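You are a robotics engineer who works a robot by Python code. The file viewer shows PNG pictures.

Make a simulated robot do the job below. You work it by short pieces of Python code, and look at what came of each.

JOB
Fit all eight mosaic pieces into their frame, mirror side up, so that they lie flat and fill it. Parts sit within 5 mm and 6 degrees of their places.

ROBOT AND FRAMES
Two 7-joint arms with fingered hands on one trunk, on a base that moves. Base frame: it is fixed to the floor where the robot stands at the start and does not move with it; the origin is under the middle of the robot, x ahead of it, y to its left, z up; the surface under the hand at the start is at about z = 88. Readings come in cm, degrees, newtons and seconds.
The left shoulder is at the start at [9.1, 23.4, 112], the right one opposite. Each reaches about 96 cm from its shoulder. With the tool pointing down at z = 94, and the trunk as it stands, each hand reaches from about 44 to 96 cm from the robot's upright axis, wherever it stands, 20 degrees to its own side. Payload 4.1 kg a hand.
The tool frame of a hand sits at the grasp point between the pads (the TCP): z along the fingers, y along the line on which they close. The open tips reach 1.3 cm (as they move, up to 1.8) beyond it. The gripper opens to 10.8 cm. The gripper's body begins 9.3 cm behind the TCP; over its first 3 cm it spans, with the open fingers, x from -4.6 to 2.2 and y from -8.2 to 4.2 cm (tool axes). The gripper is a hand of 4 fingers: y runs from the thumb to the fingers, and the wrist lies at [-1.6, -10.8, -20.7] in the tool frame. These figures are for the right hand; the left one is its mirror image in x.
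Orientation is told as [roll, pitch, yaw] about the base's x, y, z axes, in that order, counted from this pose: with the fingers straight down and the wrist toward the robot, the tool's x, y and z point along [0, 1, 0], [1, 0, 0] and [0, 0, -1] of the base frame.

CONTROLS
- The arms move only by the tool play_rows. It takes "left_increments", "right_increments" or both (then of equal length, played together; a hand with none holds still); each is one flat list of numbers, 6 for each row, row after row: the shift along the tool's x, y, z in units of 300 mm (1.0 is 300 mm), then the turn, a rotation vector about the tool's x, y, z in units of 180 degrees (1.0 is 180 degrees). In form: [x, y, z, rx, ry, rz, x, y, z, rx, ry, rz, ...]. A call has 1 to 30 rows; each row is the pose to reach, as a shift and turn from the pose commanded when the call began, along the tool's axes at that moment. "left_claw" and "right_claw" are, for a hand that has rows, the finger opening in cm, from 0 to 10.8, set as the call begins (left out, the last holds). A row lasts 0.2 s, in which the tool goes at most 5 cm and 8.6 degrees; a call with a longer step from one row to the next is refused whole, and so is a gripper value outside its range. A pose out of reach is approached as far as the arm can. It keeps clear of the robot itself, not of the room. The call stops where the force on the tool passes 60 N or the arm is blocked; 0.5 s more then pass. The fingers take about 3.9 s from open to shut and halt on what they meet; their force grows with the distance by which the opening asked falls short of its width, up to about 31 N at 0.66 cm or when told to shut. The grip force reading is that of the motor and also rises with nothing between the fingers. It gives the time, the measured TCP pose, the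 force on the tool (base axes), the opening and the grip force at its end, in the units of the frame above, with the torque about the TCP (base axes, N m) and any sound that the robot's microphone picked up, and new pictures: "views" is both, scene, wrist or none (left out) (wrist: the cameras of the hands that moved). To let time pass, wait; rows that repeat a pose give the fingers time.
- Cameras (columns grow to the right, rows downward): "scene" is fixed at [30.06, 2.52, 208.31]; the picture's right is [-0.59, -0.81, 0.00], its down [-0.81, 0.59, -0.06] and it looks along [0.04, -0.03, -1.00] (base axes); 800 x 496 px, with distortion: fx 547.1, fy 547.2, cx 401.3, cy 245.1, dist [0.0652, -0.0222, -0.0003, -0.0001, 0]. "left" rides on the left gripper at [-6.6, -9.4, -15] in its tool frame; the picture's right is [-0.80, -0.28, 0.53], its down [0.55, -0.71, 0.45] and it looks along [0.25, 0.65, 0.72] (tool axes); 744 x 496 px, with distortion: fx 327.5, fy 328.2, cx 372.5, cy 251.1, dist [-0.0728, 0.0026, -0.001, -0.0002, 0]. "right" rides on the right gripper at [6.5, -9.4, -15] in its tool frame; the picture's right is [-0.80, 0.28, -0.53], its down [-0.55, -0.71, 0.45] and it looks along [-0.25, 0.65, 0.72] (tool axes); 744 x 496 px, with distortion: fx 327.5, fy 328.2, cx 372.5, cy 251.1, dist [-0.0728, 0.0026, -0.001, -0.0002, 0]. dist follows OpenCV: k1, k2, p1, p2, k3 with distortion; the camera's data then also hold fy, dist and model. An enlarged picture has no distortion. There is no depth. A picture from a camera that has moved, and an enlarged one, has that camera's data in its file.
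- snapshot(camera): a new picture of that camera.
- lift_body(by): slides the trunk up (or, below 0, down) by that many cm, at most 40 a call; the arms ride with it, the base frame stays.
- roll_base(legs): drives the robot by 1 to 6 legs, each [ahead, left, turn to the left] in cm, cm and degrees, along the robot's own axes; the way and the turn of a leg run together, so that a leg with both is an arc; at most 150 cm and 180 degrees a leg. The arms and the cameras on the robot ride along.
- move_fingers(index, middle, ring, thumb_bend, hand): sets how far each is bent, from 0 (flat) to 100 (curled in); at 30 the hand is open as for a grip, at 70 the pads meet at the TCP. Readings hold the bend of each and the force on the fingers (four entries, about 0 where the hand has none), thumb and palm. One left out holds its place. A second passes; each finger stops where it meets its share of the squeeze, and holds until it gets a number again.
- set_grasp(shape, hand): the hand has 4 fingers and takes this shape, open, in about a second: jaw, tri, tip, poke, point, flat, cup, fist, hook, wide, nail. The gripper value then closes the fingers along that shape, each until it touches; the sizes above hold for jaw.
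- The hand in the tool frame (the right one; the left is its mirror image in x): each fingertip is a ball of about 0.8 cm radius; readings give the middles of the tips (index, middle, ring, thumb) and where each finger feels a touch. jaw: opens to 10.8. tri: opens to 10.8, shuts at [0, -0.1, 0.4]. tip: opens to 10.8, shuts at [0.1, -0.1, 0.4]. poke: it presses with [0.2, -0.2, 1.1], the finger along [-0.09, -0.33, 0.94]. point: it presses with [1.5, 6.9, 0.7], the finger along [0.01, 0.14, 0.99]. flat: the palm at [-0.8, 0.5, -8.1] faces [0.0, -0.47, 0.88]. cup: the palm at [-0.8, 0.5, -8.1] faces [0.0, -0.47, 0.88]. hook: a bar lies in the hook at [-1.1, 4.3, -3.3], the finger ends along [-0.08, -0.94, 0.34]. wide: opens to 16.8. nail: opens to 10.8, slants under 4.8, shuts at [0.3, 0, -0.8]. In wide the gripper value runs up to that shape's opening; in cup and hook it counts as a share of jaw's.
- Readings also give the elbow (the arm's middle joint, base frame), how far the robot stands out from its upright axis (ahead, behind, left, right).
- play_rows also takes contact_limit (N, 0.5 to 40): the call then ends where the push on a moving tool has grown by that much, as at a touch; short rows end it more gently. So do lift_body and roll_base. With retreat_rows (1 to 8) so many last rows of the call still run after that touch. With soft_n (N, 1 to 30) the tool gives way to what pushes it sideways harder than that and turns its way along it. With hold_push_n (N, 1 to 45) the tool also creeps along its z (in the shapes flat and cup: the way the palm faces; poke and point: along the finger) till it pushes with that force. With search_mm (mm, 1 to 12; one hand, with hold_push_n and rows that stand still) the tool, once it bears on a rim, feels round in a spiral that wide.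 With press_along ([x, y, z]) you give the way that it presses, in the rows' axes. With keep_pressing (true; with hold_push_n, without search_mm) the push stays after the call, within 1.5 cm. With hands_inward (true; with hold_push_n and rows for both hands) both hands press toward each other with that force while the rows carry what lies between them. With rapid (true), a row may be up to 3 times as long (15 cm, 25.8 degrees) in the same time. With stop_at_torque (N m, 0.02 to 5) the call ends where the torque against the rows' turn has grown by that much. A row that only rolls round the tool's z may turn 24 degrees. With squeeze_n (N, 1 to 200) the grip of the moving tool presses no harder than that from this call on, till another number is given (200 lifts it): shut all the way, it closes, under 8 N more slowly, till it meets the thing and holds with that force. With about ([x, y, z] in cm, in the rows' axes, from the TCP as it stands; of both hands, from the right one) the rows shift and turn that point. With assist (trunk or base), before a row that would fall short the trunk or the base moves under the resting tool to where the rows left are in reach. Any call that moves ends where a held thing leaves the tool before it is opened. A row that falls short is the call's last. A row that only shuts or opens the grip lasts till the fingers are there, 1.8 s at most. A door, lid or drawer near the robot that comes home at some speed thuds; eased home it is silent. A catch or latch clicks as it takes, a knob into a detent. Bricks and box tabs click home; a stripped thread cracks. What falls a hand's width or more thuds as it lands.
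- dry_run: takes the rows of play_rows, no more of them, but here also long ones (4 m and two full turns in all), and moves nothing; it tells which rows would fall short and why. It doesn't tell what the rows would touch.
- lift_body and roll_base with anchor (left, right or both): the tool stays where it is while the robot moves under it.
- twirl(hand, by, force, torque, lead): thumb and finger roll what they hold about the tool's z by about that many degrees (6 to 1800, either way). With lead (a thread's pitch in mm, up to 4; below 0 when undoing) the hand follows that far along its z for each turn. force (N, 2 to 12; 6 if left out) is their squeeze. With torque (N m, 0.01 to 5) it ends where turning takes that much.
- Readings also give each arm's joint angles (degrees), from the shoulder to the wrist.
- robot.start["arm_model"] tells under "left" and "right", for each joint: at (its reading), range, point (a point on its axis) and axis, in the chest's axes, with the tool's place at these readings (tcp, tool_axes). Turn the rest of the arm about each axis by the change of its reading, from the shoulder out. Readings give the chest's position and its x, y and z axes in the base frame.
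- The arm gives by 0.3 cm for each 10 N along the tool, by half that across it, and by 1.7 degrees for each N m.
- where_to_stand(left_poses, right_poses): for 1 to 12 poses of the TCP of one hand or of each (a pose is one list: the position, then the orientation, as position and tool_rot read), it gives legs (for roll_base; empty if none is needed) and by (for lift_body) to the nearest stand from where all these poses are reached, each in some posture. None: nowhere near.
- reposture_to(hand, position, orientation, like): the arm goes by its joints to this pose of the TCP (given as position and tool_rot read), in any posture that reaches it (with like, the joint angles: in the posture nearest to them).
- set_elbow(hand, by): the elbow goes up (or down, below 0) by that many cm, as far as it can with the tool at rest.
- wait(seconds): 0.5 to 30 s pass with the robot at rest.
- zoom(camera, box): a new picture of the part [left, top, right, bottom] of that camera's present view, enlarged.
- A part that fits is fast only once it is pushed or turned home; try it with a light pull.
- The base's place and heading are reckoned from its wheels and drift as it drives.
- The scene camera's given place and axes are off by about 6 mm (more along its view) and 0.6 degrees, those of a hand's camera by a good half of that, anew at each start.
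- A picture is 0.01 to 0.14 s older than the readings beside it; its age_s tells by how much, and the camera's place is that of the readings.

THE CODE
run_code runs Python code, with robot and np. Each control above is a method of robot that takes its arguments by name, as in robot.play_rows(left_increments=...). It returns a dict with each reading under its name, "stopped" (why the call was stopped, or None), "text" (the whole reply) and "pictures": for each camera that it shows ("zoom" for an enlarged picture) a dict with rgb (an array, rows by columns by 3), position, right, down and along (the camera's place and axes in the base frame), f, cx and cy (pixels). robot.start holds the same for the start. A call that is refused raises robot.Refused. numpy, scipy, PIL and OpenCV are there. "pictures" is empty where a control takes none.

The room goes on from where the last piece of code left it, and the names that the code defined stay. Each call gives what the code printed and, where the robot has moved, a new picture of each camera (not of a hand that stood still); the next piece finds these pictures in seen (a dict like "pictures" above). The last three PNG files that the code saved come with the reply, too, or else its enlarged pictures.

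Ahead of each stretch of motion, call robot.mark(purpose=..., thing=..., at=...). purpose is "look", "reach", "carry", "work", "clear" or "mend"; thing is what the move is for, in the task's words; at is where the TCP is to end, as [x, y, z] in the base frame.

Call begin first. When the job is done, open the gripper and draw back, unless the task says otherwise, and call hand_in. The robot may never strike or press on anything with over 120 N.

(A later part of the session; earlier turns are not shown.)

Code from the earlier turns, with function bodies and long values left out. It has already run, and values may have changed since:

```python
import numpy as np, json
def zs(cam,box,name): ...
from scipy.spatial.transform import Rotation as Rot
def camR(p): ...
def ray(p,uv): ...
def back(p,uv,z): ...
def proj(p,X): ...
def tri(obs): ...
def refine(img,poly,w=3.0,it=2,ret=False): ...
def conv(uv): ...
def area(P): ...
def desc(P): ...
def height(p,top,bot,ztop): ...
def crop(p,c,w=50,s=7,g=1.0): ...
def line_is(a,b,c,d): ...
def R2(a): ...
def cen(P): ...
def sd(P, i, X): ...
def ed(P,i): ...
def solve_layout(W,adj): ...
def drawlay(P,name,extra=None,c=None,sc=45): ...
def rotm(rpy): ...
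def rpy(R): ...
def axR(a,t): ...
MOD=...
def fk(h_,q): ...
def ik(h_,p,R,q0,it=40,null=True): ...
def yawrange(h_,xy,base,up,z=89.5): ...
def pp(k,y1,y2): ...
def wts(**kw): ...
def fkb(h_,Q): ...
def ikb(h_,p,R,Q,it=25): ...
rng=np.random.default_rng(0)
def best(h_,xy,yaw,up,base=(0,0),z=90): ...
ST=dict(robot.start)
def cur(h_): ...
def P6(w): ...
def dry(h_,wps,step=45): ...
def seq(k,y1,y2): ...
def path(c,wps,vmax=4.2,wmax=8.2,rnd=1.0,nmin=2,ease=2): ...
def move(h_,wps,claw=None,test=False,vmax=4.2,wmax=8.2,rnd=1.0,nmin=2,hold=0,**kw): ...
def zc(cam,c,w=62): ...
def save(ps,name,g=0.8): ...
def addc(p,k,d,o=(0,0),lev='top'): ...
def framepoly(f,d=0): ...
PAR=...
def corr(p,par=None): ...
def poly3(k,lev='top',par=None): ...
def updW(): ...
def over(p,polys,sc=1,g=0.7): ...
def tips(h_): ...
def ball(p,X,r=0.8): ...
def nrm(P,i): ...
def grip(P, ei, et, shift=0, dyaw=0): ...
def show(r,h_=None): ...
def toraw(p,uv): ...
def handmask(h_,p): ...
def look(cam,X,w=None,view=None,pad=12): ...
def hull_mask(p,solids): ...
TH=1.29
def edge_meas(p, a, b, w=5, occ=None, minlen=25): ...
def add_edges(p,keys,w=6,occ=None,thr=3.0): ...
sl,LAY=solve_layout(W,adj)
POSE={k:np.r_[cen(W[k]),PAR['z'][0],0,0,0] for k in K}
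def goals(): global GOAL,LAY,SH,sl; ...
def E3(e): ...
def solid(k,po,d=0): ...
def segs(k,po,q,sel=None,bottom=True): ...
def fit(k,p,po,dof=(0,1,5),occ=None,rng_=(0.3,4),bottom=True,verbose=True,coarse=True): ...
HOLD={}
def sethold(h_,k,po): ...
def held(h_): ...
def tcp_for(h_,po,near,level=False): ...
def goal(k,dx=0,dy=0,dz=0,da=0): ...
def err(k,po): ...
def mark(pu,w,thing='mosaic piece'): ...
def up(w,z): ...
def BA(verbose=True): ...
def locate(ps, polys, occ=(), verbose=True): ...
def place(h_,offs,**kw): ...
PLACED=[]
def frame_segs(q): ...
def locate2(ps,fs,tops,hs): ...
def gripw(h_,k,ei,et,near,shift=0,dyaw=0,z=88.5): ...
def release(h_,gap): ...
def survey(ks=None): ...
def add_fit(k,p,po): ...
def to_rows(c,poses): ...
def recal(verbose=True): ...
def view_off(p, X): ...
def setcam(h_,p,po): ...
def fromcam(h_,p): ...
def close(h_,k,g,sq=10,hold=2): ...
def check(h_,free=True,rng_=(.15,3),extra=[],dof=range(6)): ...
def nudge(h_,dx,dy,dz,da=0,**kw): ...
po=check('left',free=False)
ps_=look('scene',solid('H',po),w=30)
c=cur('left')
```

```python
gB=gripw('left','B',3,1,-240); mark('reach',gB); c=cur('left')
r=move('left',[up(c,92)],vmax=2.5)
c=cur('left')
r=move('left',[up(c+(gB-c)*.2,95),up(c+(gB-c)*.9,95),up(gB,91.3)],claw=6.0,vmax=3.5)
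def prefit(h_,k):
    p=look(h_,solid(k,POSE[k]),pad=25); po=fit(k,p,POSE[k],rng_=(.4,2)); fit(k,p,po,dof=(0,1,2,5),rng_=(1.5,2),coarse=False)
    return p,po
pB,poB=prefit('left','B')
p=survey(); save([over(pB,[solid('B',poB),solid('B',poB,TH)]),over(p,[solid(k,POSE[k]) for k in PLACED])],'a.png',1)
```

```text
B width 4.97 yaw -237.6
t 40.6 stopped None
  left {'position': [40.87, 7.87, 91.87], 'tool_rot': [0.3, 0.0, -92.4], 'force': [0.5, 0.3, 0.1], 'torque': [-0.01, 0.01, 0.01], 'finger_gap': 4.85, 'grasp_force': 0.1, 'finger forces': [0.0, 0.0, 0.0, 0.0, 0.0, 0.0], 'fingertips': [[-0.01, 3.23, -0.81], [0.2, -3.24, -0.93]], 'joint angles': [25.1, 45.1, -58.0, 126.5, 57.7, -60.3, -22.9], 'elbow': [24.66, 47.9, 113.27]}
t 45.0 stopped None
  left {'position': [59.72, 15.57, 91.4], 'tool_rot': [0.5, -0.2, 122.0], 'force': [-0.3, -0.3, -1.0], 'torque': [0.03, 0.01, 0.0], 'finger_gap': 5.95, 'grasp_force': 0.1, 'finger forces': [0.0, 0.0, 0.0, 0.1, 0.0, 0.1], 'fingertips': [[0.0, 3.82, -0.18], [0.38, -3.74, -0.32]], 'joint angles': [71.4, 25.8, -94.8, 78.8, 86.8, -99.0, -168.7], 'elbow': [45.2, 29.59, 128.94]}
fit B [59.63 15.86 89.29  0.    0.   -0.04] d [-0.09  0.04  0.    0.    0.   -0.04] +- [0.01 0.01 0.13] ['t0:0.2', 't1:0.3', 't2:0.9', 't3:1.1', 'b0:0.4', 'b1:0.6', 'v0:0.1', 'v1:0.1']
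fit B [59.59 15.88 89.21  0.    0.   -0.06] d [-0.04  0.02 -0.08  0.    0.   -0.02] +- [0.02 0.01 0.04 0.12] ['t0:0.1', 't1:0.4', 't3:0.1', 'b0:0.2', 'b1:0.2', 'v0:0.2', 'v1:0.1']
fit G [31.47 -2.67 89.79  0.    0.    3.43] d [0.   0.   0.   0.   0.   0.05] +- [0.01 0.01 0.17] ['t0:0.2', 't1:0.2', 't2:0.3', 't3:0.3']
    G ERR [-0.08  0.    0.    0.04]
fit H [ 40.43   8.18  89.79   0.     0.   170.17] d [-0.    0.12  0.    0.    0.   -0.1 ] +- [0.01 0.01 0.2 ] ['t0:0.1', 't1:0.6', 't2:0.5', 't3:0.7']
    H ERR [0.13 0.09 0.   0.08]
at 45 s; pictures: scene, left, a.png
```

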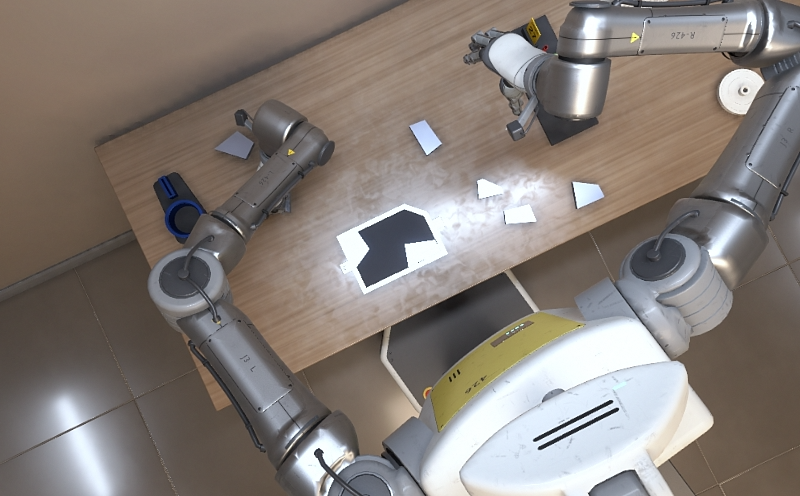

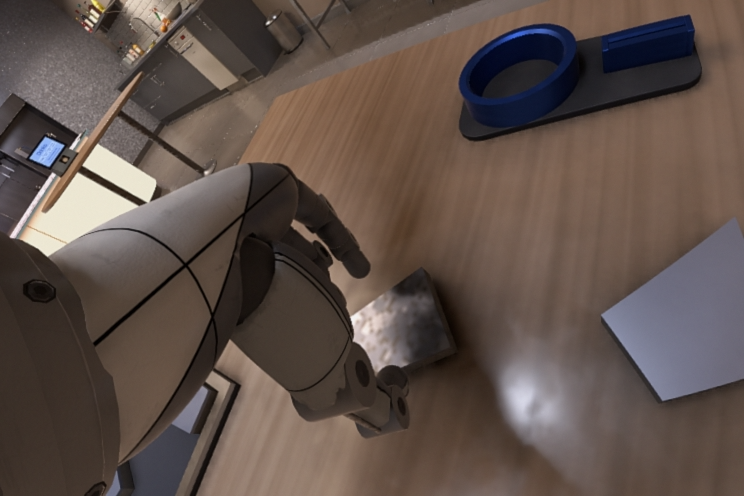

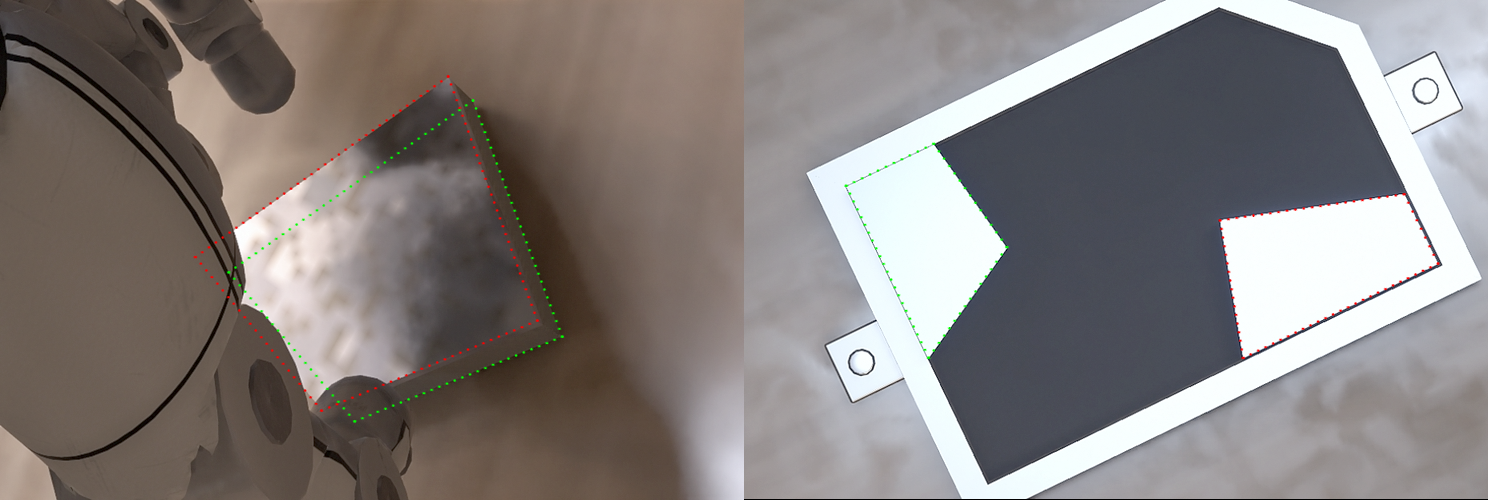

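```python
POSE['B']=poB.copy(); POSE['B'][:2]+=[-.03,.01]; POSE['B'][2]-=.05
gB=gripw('left','B',3,1,-240,z=88.6)
r=move('left',[up(gB,90.2),gB],claw=5.55,vmax=0.8,contact_limit=4)
assert max(r['left_finger forces'])<3
close('left','B',up(gB,88.38))
tg=tcp_for('left',goal('B',.15,-.9,1.6),-94); c=cur('left'); print(tg)
mark('carry',tcp_for('left',goal('B'),-94))
r=move('left',[up(c,93),up(tg,93),tg],vmax=3.2)
po=check('left')
```

```text
B width 4.97 yaw -237.7
t 46.7 stopped None
  left {'position': [59.56, 15.91, 88.52], 'tool_rot': [-0.1, 0.2, 122.2], 'force': [-0.3, 0.6, 1.5], 'torque': [0.03, 0.01, -0.03], 'finger_gap': 5.55, 'grasp_force': 0.0, 'finger forces': [1.4, 0.0, 0.1, 0.0, 0.3, 0.1], 'fingertips': [[-0.01, 3.75, -0.37], [0.22, -3.62, -0.52]], 'touch': [[-0.34, 3.48, 0.57], None, None, None], 'joint angles': [69.1, 24.2, -96.0, 75.9, 84.4, -96.9, -169.2], 'elbow': [44.89, 29.01, 127.02]}
t 48.0 stopped None
  left {'position': [59.63, 15.61, 88.25], 'tool_rot': [-0.2, 0.2, 122.6], 'force': [1.3, -1.0, 0.0], 'mean force': [0.13, -0.48, 1.84], 'torque': [-0.01, 0.01, 0.02], 'finger_gap': 4.6, 'grasp_force': 10.1, 'finger forces': [8.0, 0.0, 0.1, 0.0, 9.2, 0.0], 'fingertips': [[-0.1, 2.78, -0.8], [0.23, -3.21, -0.79]], 'touch': [[-0.07, 2.36, -0.75], None, None, [0.16, -2.62, -0.68]], 'joint angles': [68.9, 23.7, -95.9, 75.1, 84.5, -96.8, -169.0], 'elbow': [44.54, 29.05, 126.55]}
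fit B [59.68 15.78 89.24  0.    0.    1.38] d [ 0.08 -0.09  0.    0.    0.    1.43] +- [0.01 0.01 0.14] ['t0:0.5', 't1:1.9', 't3:0.4', 'b0:0.3', 'b1:1.0', 'v0:0.1', 'v1:0.4']
in hand [-0.13  0.11 -0.99] tilt [-0.2 -0.2]
[ 34.61   7.53  90.4    0.     0.   -94.53]
t 53.6 stopped None
  left {'position': [34.49, 7.43, 90.32], 'tool_rot': [-0.3, 0.1, -94.6], 'force': [-0.2, 1.0, 0.4], 'torque': [0.01, 0.03, 0.02], 'finger_gap': 4.36, 'grasp_force': 10.2, 'finger forces': [8.4, 0.1, 0.0, 0.1, 8.5, 0.0], 'fingertips': [[0.02, 2.92, -0.81], [0.2, -3.06, -0.87]], 'touch': [[-0.11, 2.43, -0.85], None, None, [0.08, -2.47, -0.9]], 'joint angles': [33.6, 51.5, -79.9, 131.5, 46.1, -46.9, -9.2], 'elbow': [27.32, 50.4, 117.87]}
view v_l53.6 [ 0.14  0.03  0.15 -0.04 -0.12  0.11] n 20 rms 1.07
as held before [-0.03 -0.92  1.56 -0.07]
fit B [ 34.29   7.32  91.33  -1.74  -0.42 144.45] d [-0.01 -0.11 -0.02 -1.74 -0.39  0.27] +- [0.01 0.03 0.05 0.38 0.33 0.17] ['t0:0.3', 't1:0.1', 't3:0.2', 'b0:0.1', 'b1:0.4', 'v0:0.8', 'v1:0.1']
ERR [-0.01 -1.03  1.54  0.2 ] tilt [-1.74 -0.42]
in hand [-0.2   0.12 -1.01] tilt [-0.84  1.61]
at 54 s; pictures: scene, left, g.png, a.png
```

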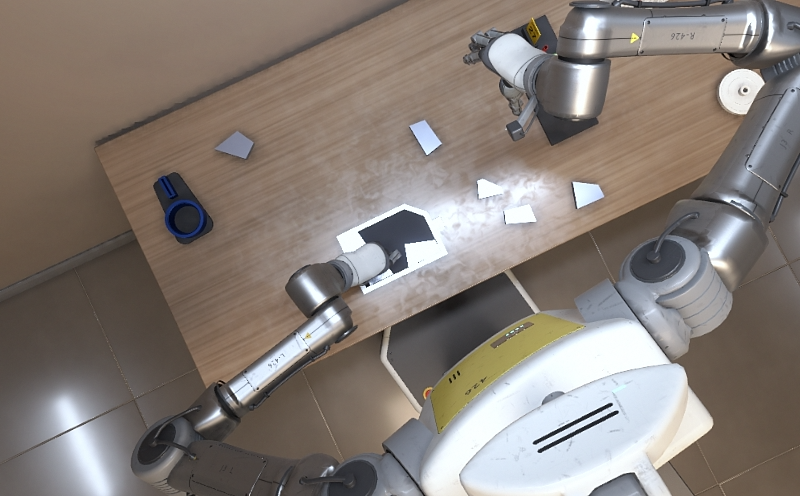

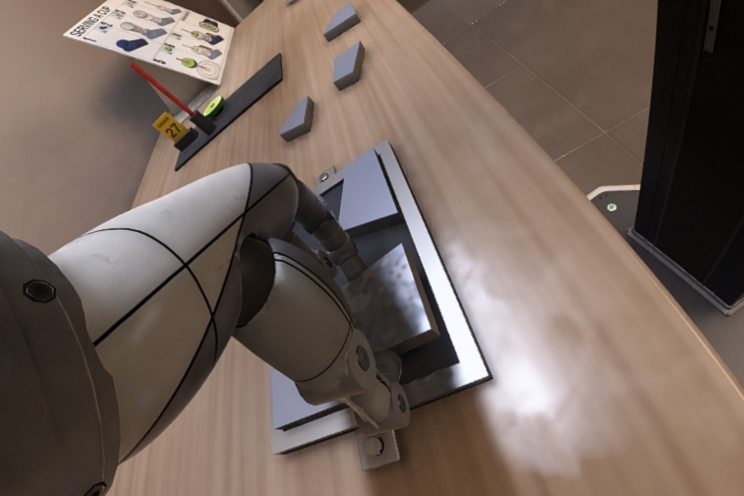

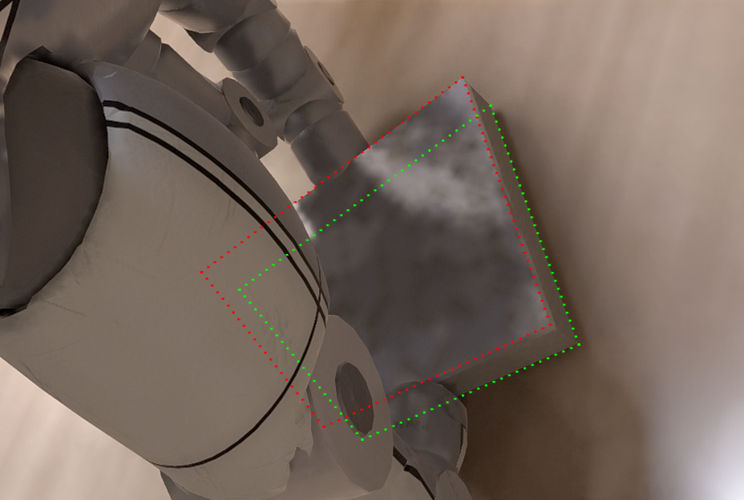

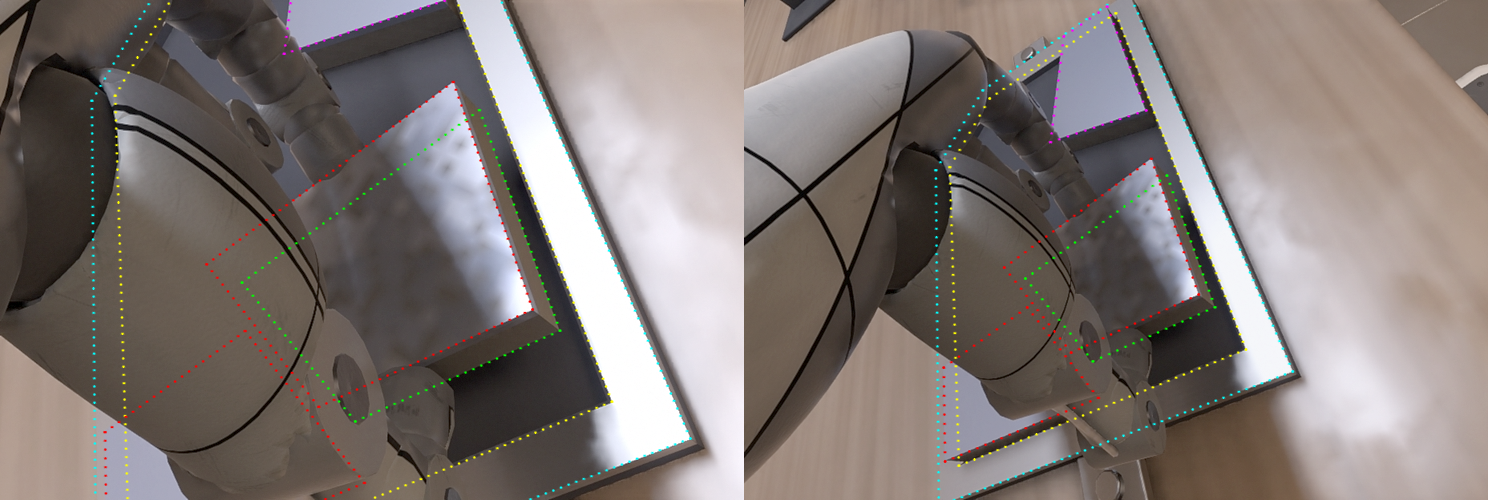

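```python
r=place('left',[(.12,-.5,.5),(-.08,.08,.33)])
po=check('left',free=False)
ps_=look('scene',solid('B',po),w=30); save([ps_,over(ps_,[solid('B',po),poly3('in')])],'b.png',1)
```

```text
t 55.5 stopped None
  left {'position': [34.74, 8.65, 89.41], 'tool_rot': [0.0, 0.0, -94.5], 'force': [0.3, -0.4, -1.5], 'torque': [-0.03, -0.02, -0.02], 'finger_gap': 4.36, 'grasp_force': 9.8, 'finger forces': [8.2, 0.0, 0.0, 0.1, 8.3, 0.0], 'fingertips': [[0.02, 2.92, -0.81], [0.2, -3.06, -0.87]], 'touch': [[-0.13, 2.37, -0.79], None, None, [0.14, -2.51, -0.79]], 'joint angles': [32.9, 53.0, -80.2, 130.5, 46.7, -44.5, -11.6], 'elbow': [26.63, 51.03, 118.74]}
view v_l55.5 [ 0.14 -0.01  0.09  0.04 -0.03 -0.02] n 17 rms 1.03
as held before [0.   0.26 0.63 0.13]
fit B [ 34.52   8.59  90.42  -1.51  -0.4  144.33] d [-0.01 -0.   -0.    0.01 -0.38 -0.05] +- [0.01 0.02 0.03 0.34 0.37 0.19] ['t0:0.0', 't1:0.1', 't3:0.1']
ERR [-0.01  0.25  0.63  0.08] tilt [-1.51 -0.4 ]
in hand [-0.21  0.08 -1.01] tilt [-0.44  1.5 ]
at 56 s; pictures: scene, left, a.png, b.png
```

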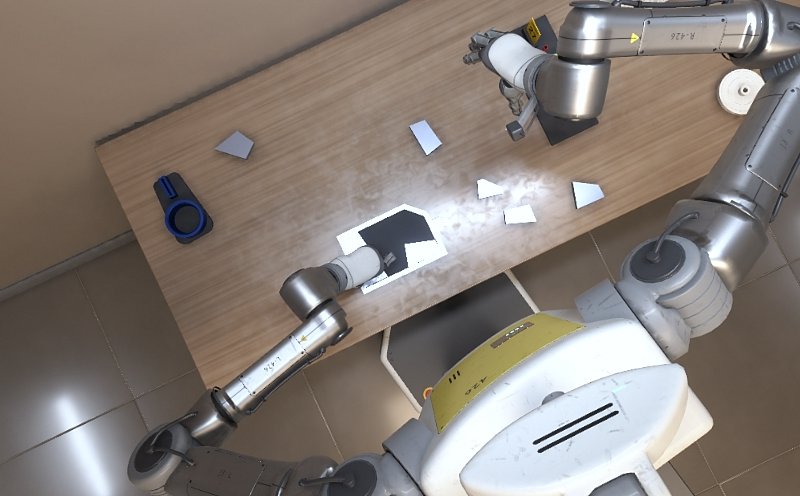

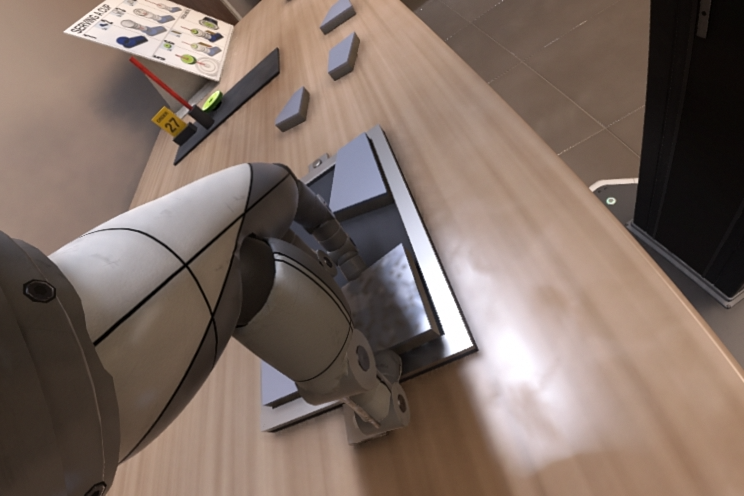

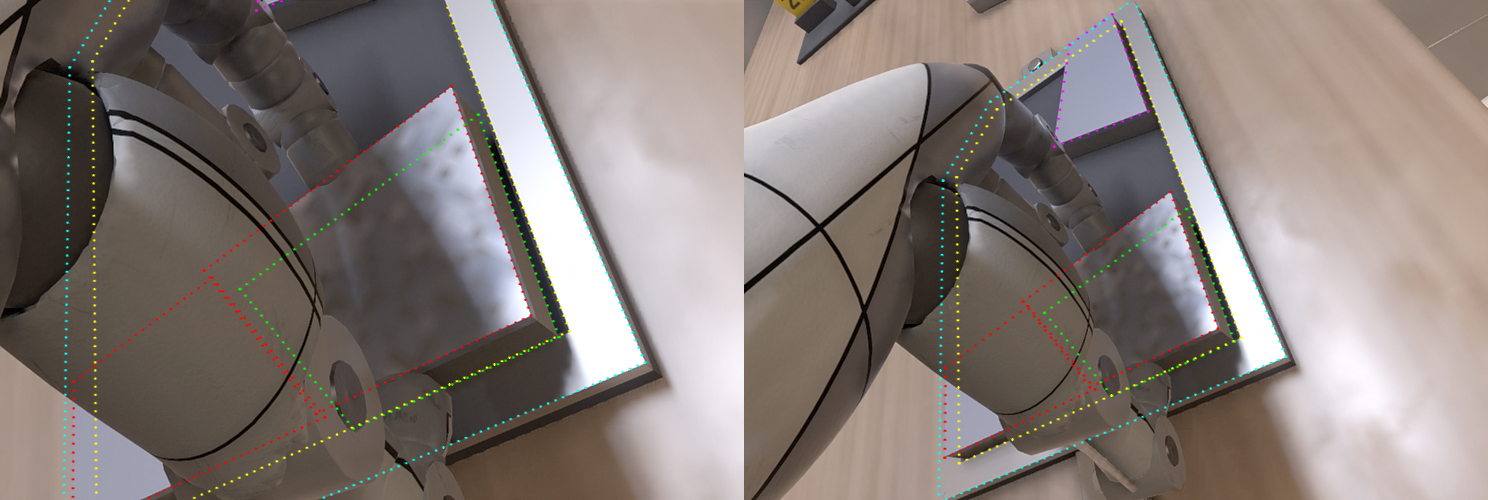

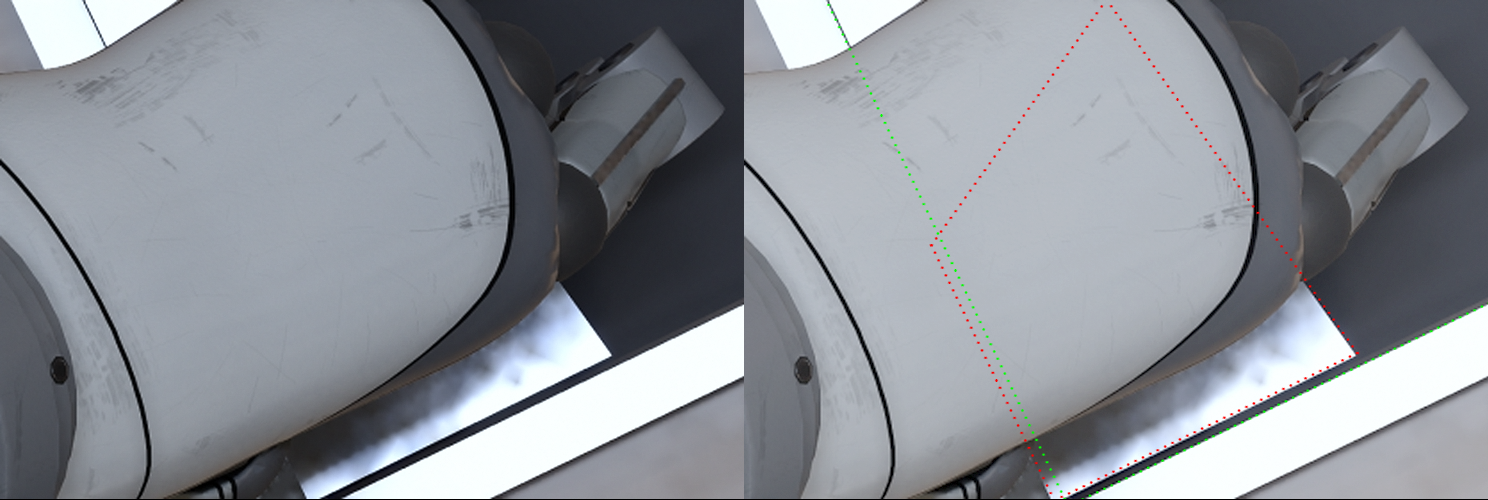

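```python
r=place('left',[(-.02,.06,.55),(-.03,.05,.25)],vmax=0.2)
po=check('left',free=False)
```

```text
t 57.2 stopped stopped in row 5 (left hand): the force on the tool changed by as much as was asked; the commanded pose now lies on the row's line, as far along as the tool got
  left {'position': [34.8, 8.42, 89.22], 'tool_rot': [-0.1, 0.1, -94.5], 'force': [-0.2, -0.5, 0.8], 'torque': [0.02, 0.01, 0.0], 'finger_gap': 4.36, 'grasp_force': 10.0, 'finger forces': [8.0, 0.0, 0.0, 0.0, 9.1, 0.0], 'fingertips': [[0.02, 2.92, -0.81], [0.2, -3.06, -0.87]], 'touch': [[-0.12, 2.41, -0.82], None, None, [-0.05, -2.61, -0.72]], 'joint angles': [32.7, 52.6, -80.3, 130.2, 46.3, -44.7, -11.4], 'elbow': [26.36, 50.54, 118.29]}
view v_l57.2 [ 0.04  0.07  0.04  0.04 -0.06  0.  ] n 17 rms 1.06
as held before [-0.09  0.07  0.42  0.09]
fit B [ 34.41   8.43  90.21  -1.7   -0.57 144.33] d [ 0.    0.   -0.   -0.09 -0.07 -0.01] +- [0.01 0.02 0.03 0.33 0.53 0.19] ['t0:0.0', 't1:0.0', 't3:0.0']
ERR [-0.08  0.08  0.42  0.08] tilt [-1.7  -0.57]
in hand [-0.39  0.02 -0.99] tilt [-0.49  1.65]
at 57 s; pictures: scene, a.png
```

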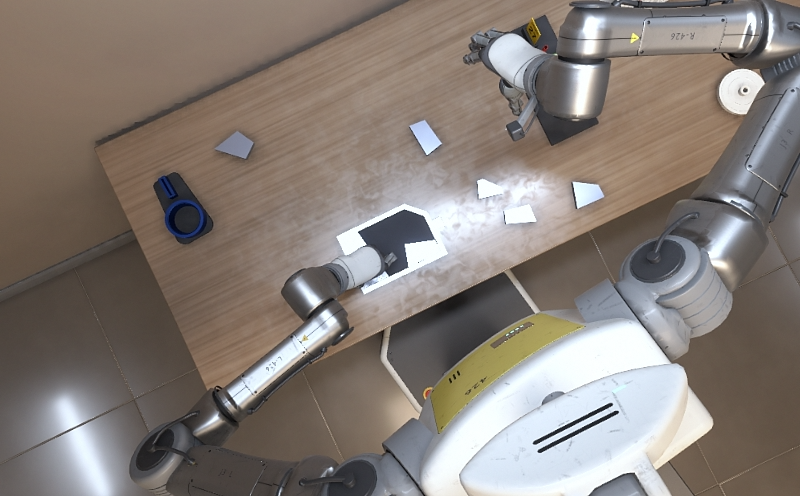

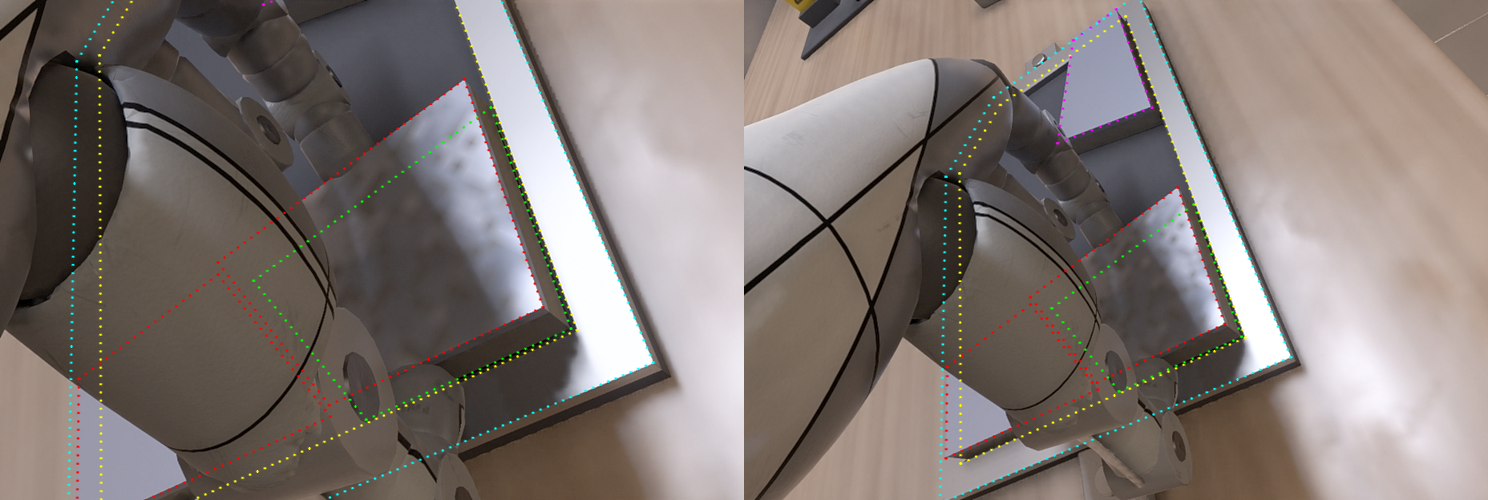

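```python
def release(h_,gap,lift=0):
    c=cur(h_); mark('clear',up(c,94)); po=held(h_)
    r=robot.play_rows(**{h_+'_increments':[0.,0.,-lift/30,0.,0.,0.]*(2 if lift else 1),h_+'_claw':gap}); show(r,h_)
    k=HOLD[h_][0]; PLACED.append(k); POSE[k]=np.r_[po[:2],GOAL[k][2],0,0,po[5]]; return r
release('left',5.3,0.15)
c=cur('left')
for ei,et,near in [(1,3,-62),(3,1,118)]:
    gA=gripw('left','A',ei,et,near); tg=np.r_[goal('A')[:2],89.3,0,0,gA[5]+GOAL['A'][5]]
    print(tg,dry('left',[up(c,95),up(gA,95),gA,up(gA,93),up(tg,93),tg],step=10)[1].split('\n')[0])
bs=[]
for k,a,b,sh,dy in [('A',1,3,0,0),('A',1,3,0,6),('F',3,1,0,-6),('F',3,1,.3,-6),('E',3,1,0,0),('D',1,3,0,0),('D',4,2,.5,-4),('C',3,1,0,0)]:
    g_=grip(LAY[k],a,b,sh,dy); bs+=list(g_[3]); print(k,g_[:3])
drawlay(LAY,'lay.png',bs)
```

```text
t 58.1 stopped None
  left {'position': [34.5, 8.38, 89.31], 'tool_rot': [0.0, 0.0, -94.5], 'force': [1.2, -2.0, 3.6], 'torque': [0.15, 0.05, 0.02], 'finger_gap': 5.09, 'grasp_force': 0.0, 'finger forces': [0.0, 0.0, 0.0, 0.0, 4.1, 0.0], 'fingertips': [[0.03, 3.27, -0.58], [0.22, -3.32, -0.65]], 'touch': [None, None, None, [-0.19, -3.15, 0.27]], 'joint angles': [32.7, 52.7, -80.2, 130.6, 46.1, -44.8, -11.2], 'elbow': [26.45, 50.76, 118.31]}
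A width 4.98 yaw -60.1
[  33.38    2.83   89.3     0.      0.   -179.37] every row is in reach
A width 4.98 yaw 119.9
Traceback (most recent call last):
  File "code39", line 10, in <module>
    print(tg,dry('left',[up(c,95),up(gA,95),gA,up(gA,93),up(tg,93),tg],step=10)[1].split('\n')[0])
             ~~~^^^^^^^^^^^^^^^^^^^^^^^^^^^^^^^^^^^^^^^^^^^^^^^^^^^^^^^^^^^^^^^
  File "code13", line 18, in dry
    r=robot.dry_run(**{h_+'_increments':to_rows(c,ps)}); return len(ps),r['text']
Refused: increments must be a list of 6 to 180 entries
at 58 s; pictures: scene, left
```

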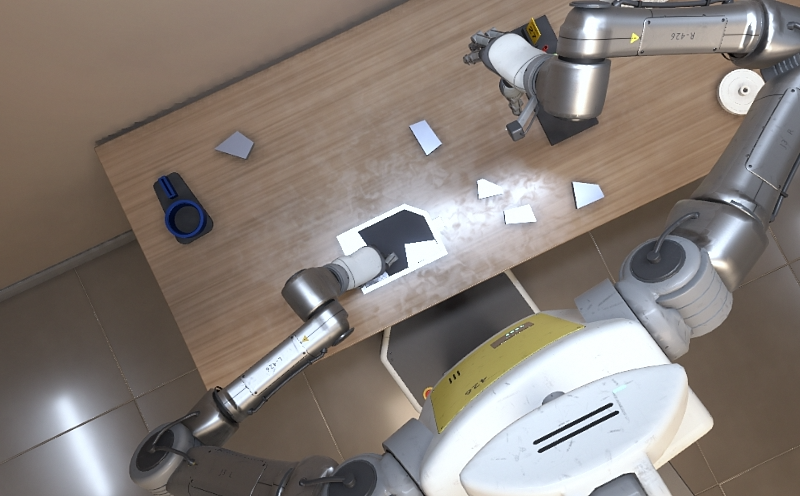

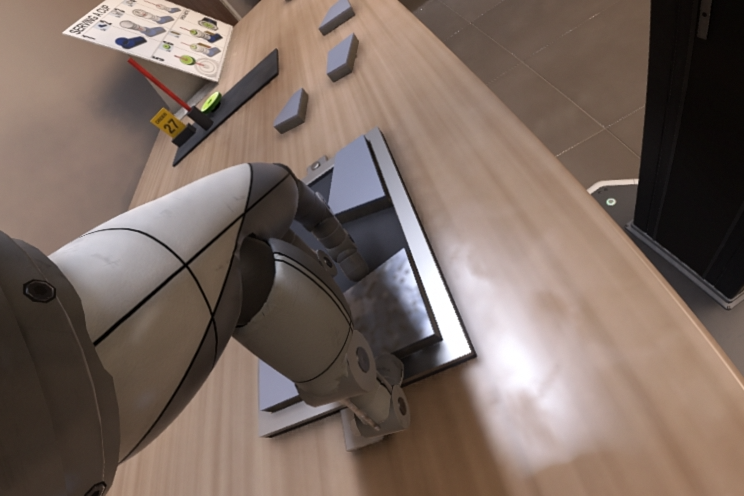

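```python
bs=[]
for k,a,b,sh,dy in [('A',1,3,-.15,3),('F',3,1,.3,-6),('E',3,1,0,0),('D',1,3,0,0),('D',4,2,.5,-4),('C',3,1,0,0)]:
    g_=grip(LAY[k],a,b,sh,dy); bs+=list(g_[3]); print(k,g_[:3])
drawlay(LAY,'lay.png',bs)
```

```text
A (array([33.09,  3.1 ]), np.float64(-179.09131067840107), np.float64(4.947958479398729))
F (array([38.91, -0.1 ]), np.float64(-6.014127147240598), np.float64(5.823282612889032))
E (array([35.09, -4.22]), np.float64(71.61831324183314), np.float64(6.10369520480307))
D (array([38.24, -5.17]), np.float64(-36.54449172899728), np.float64(3.4032905426904803))
D (array([37.91, -5.18]), np.float64(68.59948617967095), np.float64(5.265200895489084))
C (array([39.03,  3.92]), np.float64(91.81931899749289), np.float64(3.886614959258337))
at 58 s; pictures: lay.png
```

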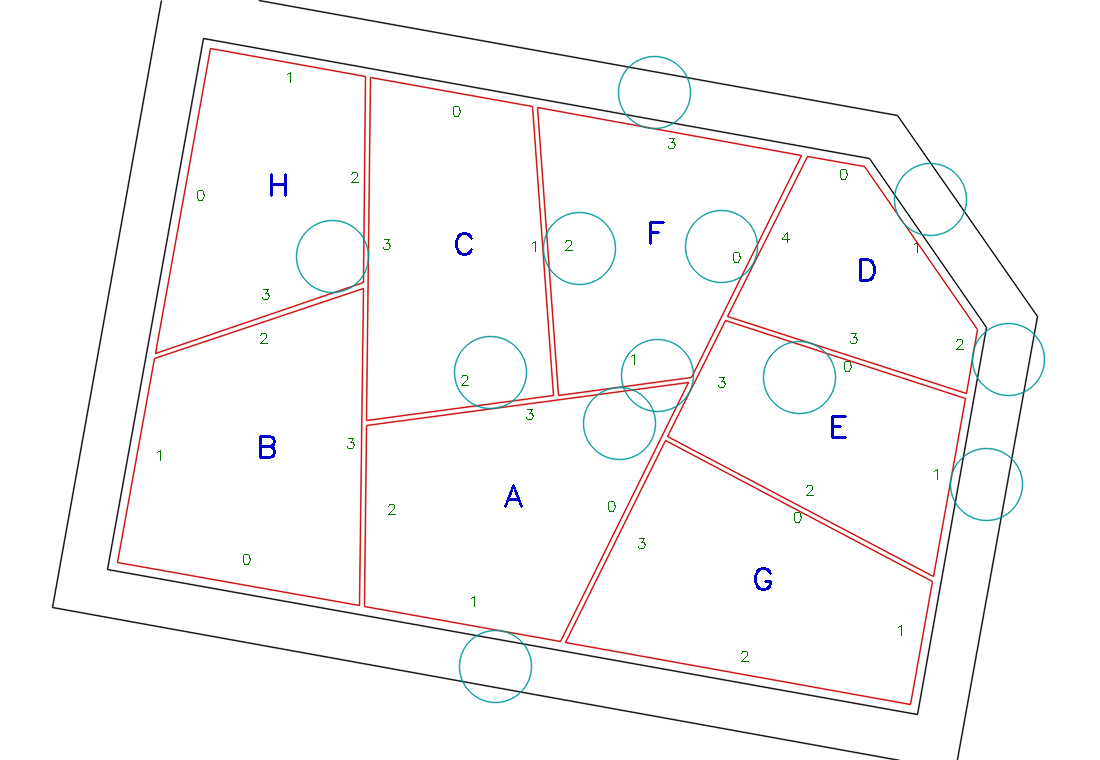

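```python
gA=gripw('left','A',1,3,-62,-.1,2); mark('reach',gA); c=cur('left')
r=move('left',[up(c,95),up(gA,95),up(gA,91.5)],claw=5.6,vmax=3.3)
p=survey(); save([p,over(p,[solid(k,POSE[k]) for k in PLACED])],'a.png',1)
def trip(k,g,turn=0):
    tg=np.r_[GOAL[k][:2],89.4,0,0,g[5]+GOAL[k][5]+turn]; return [g,tg]
gD=gripw('right','D',4,2,66,.7,-2); gD2=gripw('right','D',1,3,-40); gE=gripw('right','E',3,1,68); gF=gripw('right','F',3,1,68,.3,-6); gF2=gripw('right','F',1,3,-112,-.3,-6); gC=gripw('right','C',3,1,87)
for nm,w in [('D',trip('D',gD)),('DE',trip('D',gD)+trip('E',gE)),('DEF',trip('D',gD)+trip('E',gE)+trip('F',gF)),('DEF2',trip('D',gD)+trip('E',gE)+trip('F',gF2)),('F2',trip('F',gF2)),('D2E',trip('D',gD2)+trip('E',gE))]:
    n,t=dry('right',w,step=25); print(nm,n,t.split('\n')[0])
```

```text
A width 4.96 yaw -58.6
t 62.1 stopped None
  left {'position': [74.23, 15.76, 91.57], 'tool_rot': [0.0, 0.1, -59.2], 'force': [0.2, -0.9, 0.0], 'torque': [0.0, 0.01, 0.01], 'finger_gap': 5.61, 'grasp_force': 0.1, 'finger forces': [0.0, 0.0, 0.0, 0.1, 0.1, 0.0], 'fingertips': [[0.03, 3.65, -0.4], [0.34, -3.57, -0.49]], 'joint angles': [55.6, 37.6, -66.6, 69.7, 85.5, -40.9, -26.7], 'elbow': [39.77, 39.78, 123.76]}
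fit G [31.47 -2.67 89.79  0.    0.    3.41] d [ 0.   -0.    0.    0.    0.   -0.03] +- [0.01 0.01 0.17] ['t0:0.2', 't1:0.2', 't2:0.3', 't3:0.2']
    G ERR [-0.07 -0.    0.    0.01]
fit H [ 40.43   8.18  89.79   0.     0.   170.12] d [ 0.    0.    0.    0.    0.   -0.05] +- [0.02 0.01 0.2 ] ['t0:0.2', 't1:0.7', 't2:0.4', 't3:0.8']
    H ERR [0.13 0.09 0.   0.03]
fit B [ 34.39   8.41  89.79   0.     0.   144.22] d [-0.02 -0.02  0.    0.    0.   -0.11] +- [0.01 0.01 0.17] ['t0:0.3', 't1:0.1', 't2:0.3', 't3:0.2']
    B ERR [-0.1   0.05  0.   -0.03]
D width 5.31 yaw 63.2
D width 3.4 yaw -43.5
E width 6.1 yaw 66.3
F width 5.82 yaw 65.5
F width 5.82 yaw -114.5
C width 3.89 yaw 85.3
D 4 every row is in reach
DE 6 every row is in reach
DEF 10 right hand would fall short: row 9, 10 (row 9: joint 5, 7 at its end (1 is at the shoulder); short by 2.2 cm and 3.0 degrees; another posture of the arm reaches the last pose; with assist the robot looks for a place from which the rows are in reach)
DEF2 17 right hand would fall short: row 8, 9, 10, 11, 12, 13, 14, 15, 16, 17 (row 8: joint 5, 7 at its end (1 is at the shoulder); short by 0.7 cm and 4.0 degrees; another posture of the arm reaches the last pose; with assist the robot looks for a place from which the rows are in reach)
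F2 8 right hand would fall short: row 2, 3, 4, 5 (row 2: joint 4 at its end (1 is at the shoulder); short by 7.3 cm and 20.0 degrees; another posture of the arm reaches the last pose; with assist the robot looks for a place from which the rows are in reach)
D2E 9 right hand would fall short: row 6, 7, 8, 9 (row 6: joint 3, 5 at its end (1 is at the shoulder); short by 3.2 cm and 14.0 degrees; another posture of the arm reaches the last pose; with assist the robot looks for a place from which the rows are in reach)
at 62 s; pictures: scene, left, a.png
```

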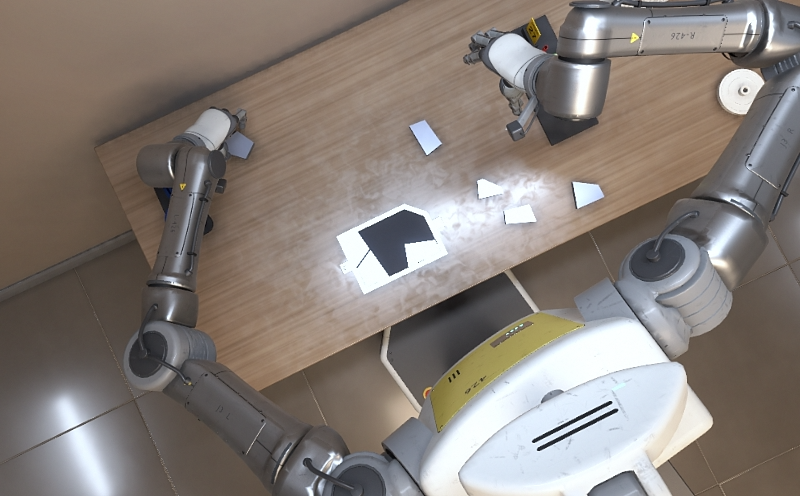

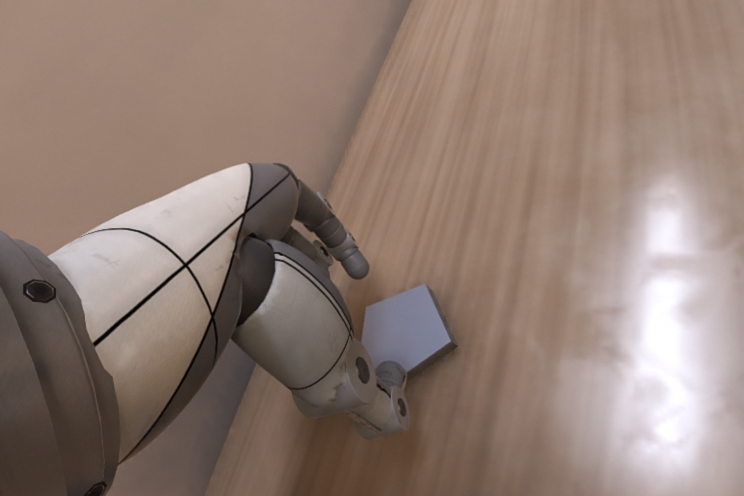

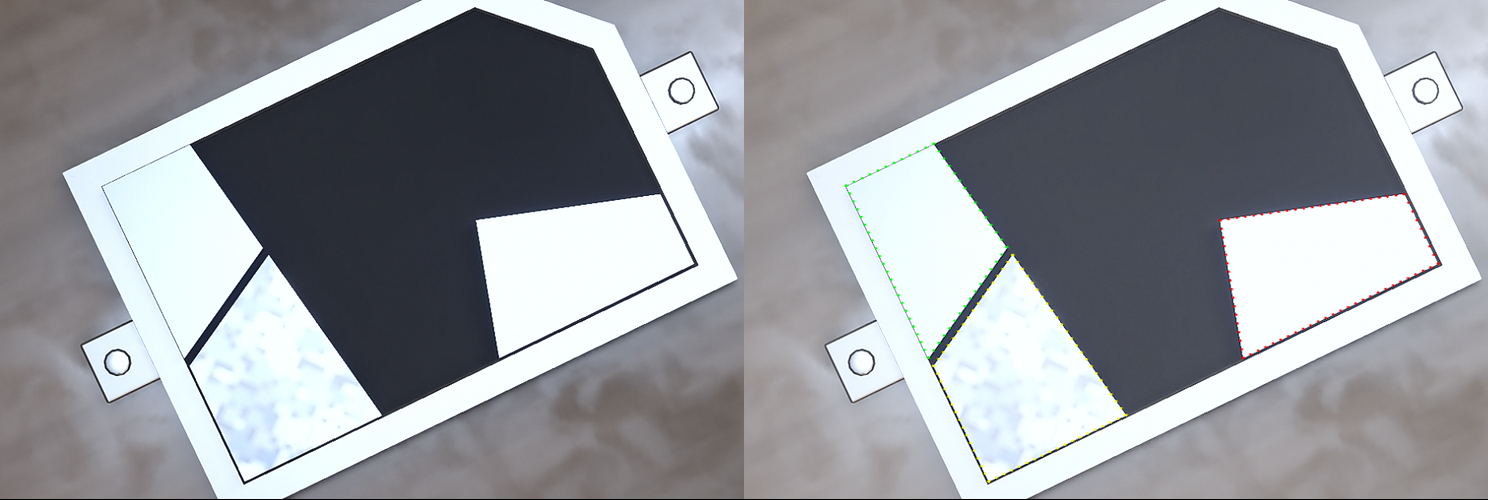

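```python
def ikb(h_,p,R,Q,it=25,br=-1):
    m=MOD[h_]; lo,hi=m['rng'].T.copy(); Q=Q.copy()
    if br<0: hi[5]=0
    elif br>0: lo[5]=0
    for n in range(it):
        P,Rq,pts,axs=fkb(h_,Q)
        e=np.c_[(p-P)/30,Rot.from_matrix(R@Rq.transpose(0,2,1)).as_rotvec()]
        J=np.concatenate([np.cross(axs,P[:,None]-pts)/30,axs],2).transpose(0,2,1)
        dq=(J.transpose(0,2,1)@np.linalg.solve(J@J.transpose(0,2,1)+1e-3*np.eye(6),e[...,None]))[...,0]
        dq*=np.minimum(1,0.5/np.maximum(np.abs(dq).max(1),1e-9))[:,None]
        Q=np.clip(Q+np.degrees(dq),lo,hi)
    ok=np.linalg.norm(e,axis=1)<3e-3
    return Q[ok],np.minimum(Q-m['rng'][:,0],m['rng'][:,1]-Q).min(1)[ok],pts[ok]
def sols(h_,w,br,n=4):
    lo,hi=MOD[h_]['rng'].T; N=200; Q=rng.uniform(lo,hi,(N,7)); Q[:,0]=rng.uniform(-40,110,N);Q[:,1]=rng.uniform(10,100,N);Q[:,2]=rng.uniform(-110,40,N); Q[:,3]=rng.uniform(60,130,N); Q[:,5]=np.abs(Q[:,5])*br
    o=np.array(ST['chest position']); Q,mg,pts=ikb(h_,w[:3]-o,rotm(w[3:]),Q,br=br)
    if len(Q)==0: return []
    return [Q[np.argmin(abs(Q[:,2]-v))].round().astype(int).tolist() for v in (-100,-70,-40,-10)]
for nm,w in zip(['D','Dp','E','Ep','F','Fp','C','Cp'],trip('D',gD)+trip('E',gE)+trip('F',gF)+trip('C',gC)):
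    for br in (1,-1): print(nm,br,sols('right',w,br))
print(ST['right_joint angles'])
```

```text
D 1 [[53, 72, -103, 124, -159, 19, -140], [24, 73, -70, 118, -122, 23, 170], [-1, 63, -39, 116, -114, 39, 148], [-16, 39, -10, 116, -118, 64, 129]]
D -1 [[34, 74, -101, 126, -11, -20, 56], [10, 70, -70, 132, 21, -31, 16], [-10, 56, -40, 134, 40, -49, -13], [-20, 19, -10, 134, 43, -84, -44]]
Dp 1 [[57, 47, -94, 115, -144, 34, -146], [38, 47, -72, 114, -134, 43, -172], [12, 34, -40, 113, -133, 62, 159], [-6, 7, -12, 114, -145, 85, 128]]
Dp -1 [[48, 49, -102, 124, 8, -39, 50], [22, 43, -71, 127, 24, -54, 16], [-1, 19, -41, 126, 27, -77, -19], [-13, -23, -13, 122, 9, -99, -64]]
E 1 [[40, 78, -97, 130, -164, 19, -147], [16, 79, -71, 125, -131, 19, 172], [-11, 69, -39, 122, -113, 31, 142], [-28, 45, -10, 121, -114, 58, 122]]
E -1 [[24, 79, -101, 128, -28, -18, 61], [-2, 76, -69, 135, 10, -26, 16], [-20, 64, -42, 139, 34, -40, -14], [-32, 27, -10, 140, 47, -76, -48]]
Ep 1 [[61, 44, -99, 121, -154, 37, -134], [34, 46, -70, 118, -138, 47, -172], [8, 33, -40, 117, -136, 64, 158], [-13, -1, -9, 118, -149, 89, 119]]
Ep -1 [[42, 48, -100, 128, 6, -44, 47], [18, 41, -71, 130, 21, -57, 14], [-7, 15, -40, 129, 24, -80, -24], [-19, -23, -17, 126, 8, -98, -66]]
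F 1 [[29, 96, -100, 131, 128, 4, -92], [-23, 92, -55, 125, 16, 2, 7], [-32, 86, -39, 114, -38, 14, 59], [-43, 67, -10, 109, -75, 38, 88]]
F -1 [[35, 95, -103, 119, -164, -8, -157], [-23, 92, -54, 128, 31, 0, -7], [-30, 90, -40, 132, 63, -8, -37], [-45, 69, -9, 132, 77, -35, -57]]
Fp 1 [[66, 19, -100, 114, -154, 96, -54], [52, 23, -88, 116, -164, 101, -70], [-1, 7, -41, 123, 157, 92, -136], [-27, -22, -24, 123, 147, 67, -172]]
Fp -1 [[41, 24, -99, 120, 1, -104, 116], [10, 14, -70, 114, -23, -98, 77], [-27, -23, -39, 108, -49, -65, 29], [-27, -23, -39, 108, -49, -65, 29]]
C 1 [[57, 57, -100, 87, -47, 25, 95], [39, 54, -69, 84, -75, 42, 109], [24, 44, -39, 83, -95, 62, 111], [15, 25, -10, 84, -117, 84, 105]]
C -1 [[62, 58, -101, 108, 90, -19, -34], [40, 56, -70, 107, 81, -40, -37], [22, 43, -41, 106, 72, -64, -44], [12, 17, -12, 104, 54, -93, -58]]
Cp 1 [[62, 34, -95, 99, -112, 28, 172], [41, 33, -70, 100, -116, 48, 155], [18, 19, -40, 100, -128, 73, 136], [0, -9, -11, 103, -152, 96, 106]]
Cp -1 [[54, 36, -99, 117, 34, -37, 20], [31, 30, -71, 118, 43, -59, -7], [6, 5, -40, 116, 33, -89, -39], [-5, -23, -21, 111, 12, -103, -69]]
[32.6, 79.0, -25.1, 134.6, -122.3, 79.6, -120.6]
at 62 s; pictures: none, as the robot has not moved
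```

```python
w=up(gD,98); o=np.array(ST['chest position']); print(sols('right',w,-1))
Q,mg,_=ikb('right',w[:3]-o,rotm(w[3:]),np.array([[25,75,-80,133,15,-28,30.]])); qD=Q[0]; print(qD,mg)
q0=np.array(ST['right_joint angles'])
for t in np.linspace(0,1,11):
    P,R,pts,_=fk('right',q0+(qD-q0)*t); print(round(t,1),P+o,'cam',P+o+R@[6.5,-9.4,-15],'tips z',(P+o+R@[0,6,1])[2].round(1),(P+o+R@[0,-6,1])[2].round(1),'elbow',pts[3]+o)
```

```text
[[42, 84, -102, 142, 2, -25, 47], [28, 83, -84, 144, 16, -30, 32], [28, 83, -84, 144, 16, -30, 32], [28, 83, -84, 144, 16, -30, 32]]
Traceback (most recent call last):
  File "code43", line 3, in <module>
    Q,mg,_=ikb('right',w[:3]-o,rotm(w[3:]),np.array([[25,75,-80,133,15,-28,30.]])); qD=Q[0]; print(qD,mg)
                                                                                       ~^^^
IndexError: index 0 is out of bounds for axis 0 with size 0
at 62 s; pictures: none, as the robot has not moved
```

```python
w=up(gD,96)+[3,0,0,0,0,0]; ss=sols('right',w,-1); print(ss)
Q,mg,_=ikb('right',w[:3]-o,rotm(w[3:]),np.array([np.mean(ss[:2],0)])); qD=Q[0]; print(qD,mg)
q0=np.array(ST['right_joint angles'])
for t in np.linspace(0,1,11):
    P,R,pts,_=fk('right',q0+(qD-q0)*t); print(round(t,1),P+o,'cam',P+o+R@[6.5,-9.4,-15],'tips z',(P+o+R@[0,6,1])[2].round(1),(P+o+R@[0,-6,1])[2].round(1),'elbow',pts[3]+o)
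```

```text
[[43, 81, -100, 136, 8, -23, 44], [19, 77, -69, 140, 31, -34, 18], [-1, 65, -40, 141, 45, -51, -3], [-12, 28, -10, 141, 49, -88, -30]]
[ 31.19  79.88 -85.22 138.43  19.86 -28.19  30.1 ] [5.57]
0.0 [ 46.98 -28.63 115.94] cam [ 37.49 -22.15 130.9 ] tips z 115.0 114.9 elbow [ 21.04 -59.93 134.67]
0.1 [ 41.19 -21.11 114.59] cam [ 36.32 -20.23 132.79] tips z 112.2 115.2 elbow [ 20.98 -59.91 134.36]
0.2 [ 36.34 -14.91 116.34] cam [ 37.05 -19.92 134.51] tips z 112.3 119.2 elbow [ 20.89 -59.9  134.05]
0.3 [ 33.98 -10.47 119.91] cam [ 39.26 -21.   134.64] tips z 114.5 124.8 elbow [ 20.76 -59.91 133.75]
0.4 [ 34.7   -8.02 123.35] cam [ 41.71 -23.03 132.36] tips z 117.5 129.4 elbow [ 20.6  -59.92 133.45]
0.5 [ 37.87  -7.49 124.81] cam [ 42.91 -25.4  127.89] tips z 119.6 130.5 elbow [ 20.4  -59.94 133.16]
0.6 [ 41.94  -8.68 123.11] cam [ 41.87 -27.52 122.38] tips z 119.5 126.9 elbow [ 20.18 -59.97 132.89]
0.7 [ 45.01 -11.22 118.17] cam [ 38.6  -28.93 117.32] tips z 116.6 119.4 elbow [ 19.92 -60.01 132.63]
0.8 [ 45.49 -14.69 110.94] cam [ 34.06 -29.42 113.78] tips z 110.8 109.9 elbow [ 19.64 -60.06 132.4 ]
0.9 [ 42.53 -18.66 102.99] cam [ 29.58 -29.05 111.93] tips z 103.1 101.1 elbow [ 19.33 -60.12 132.19]
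1.0 [ 36.2  -22.73  96.  ] cam [ 26.16 -28.19 111.  ] tips z 95.0 95.0 elbow [ 19.   -60.19 132.01]
at 62 s; pictures: none, as the robot has not moved
```

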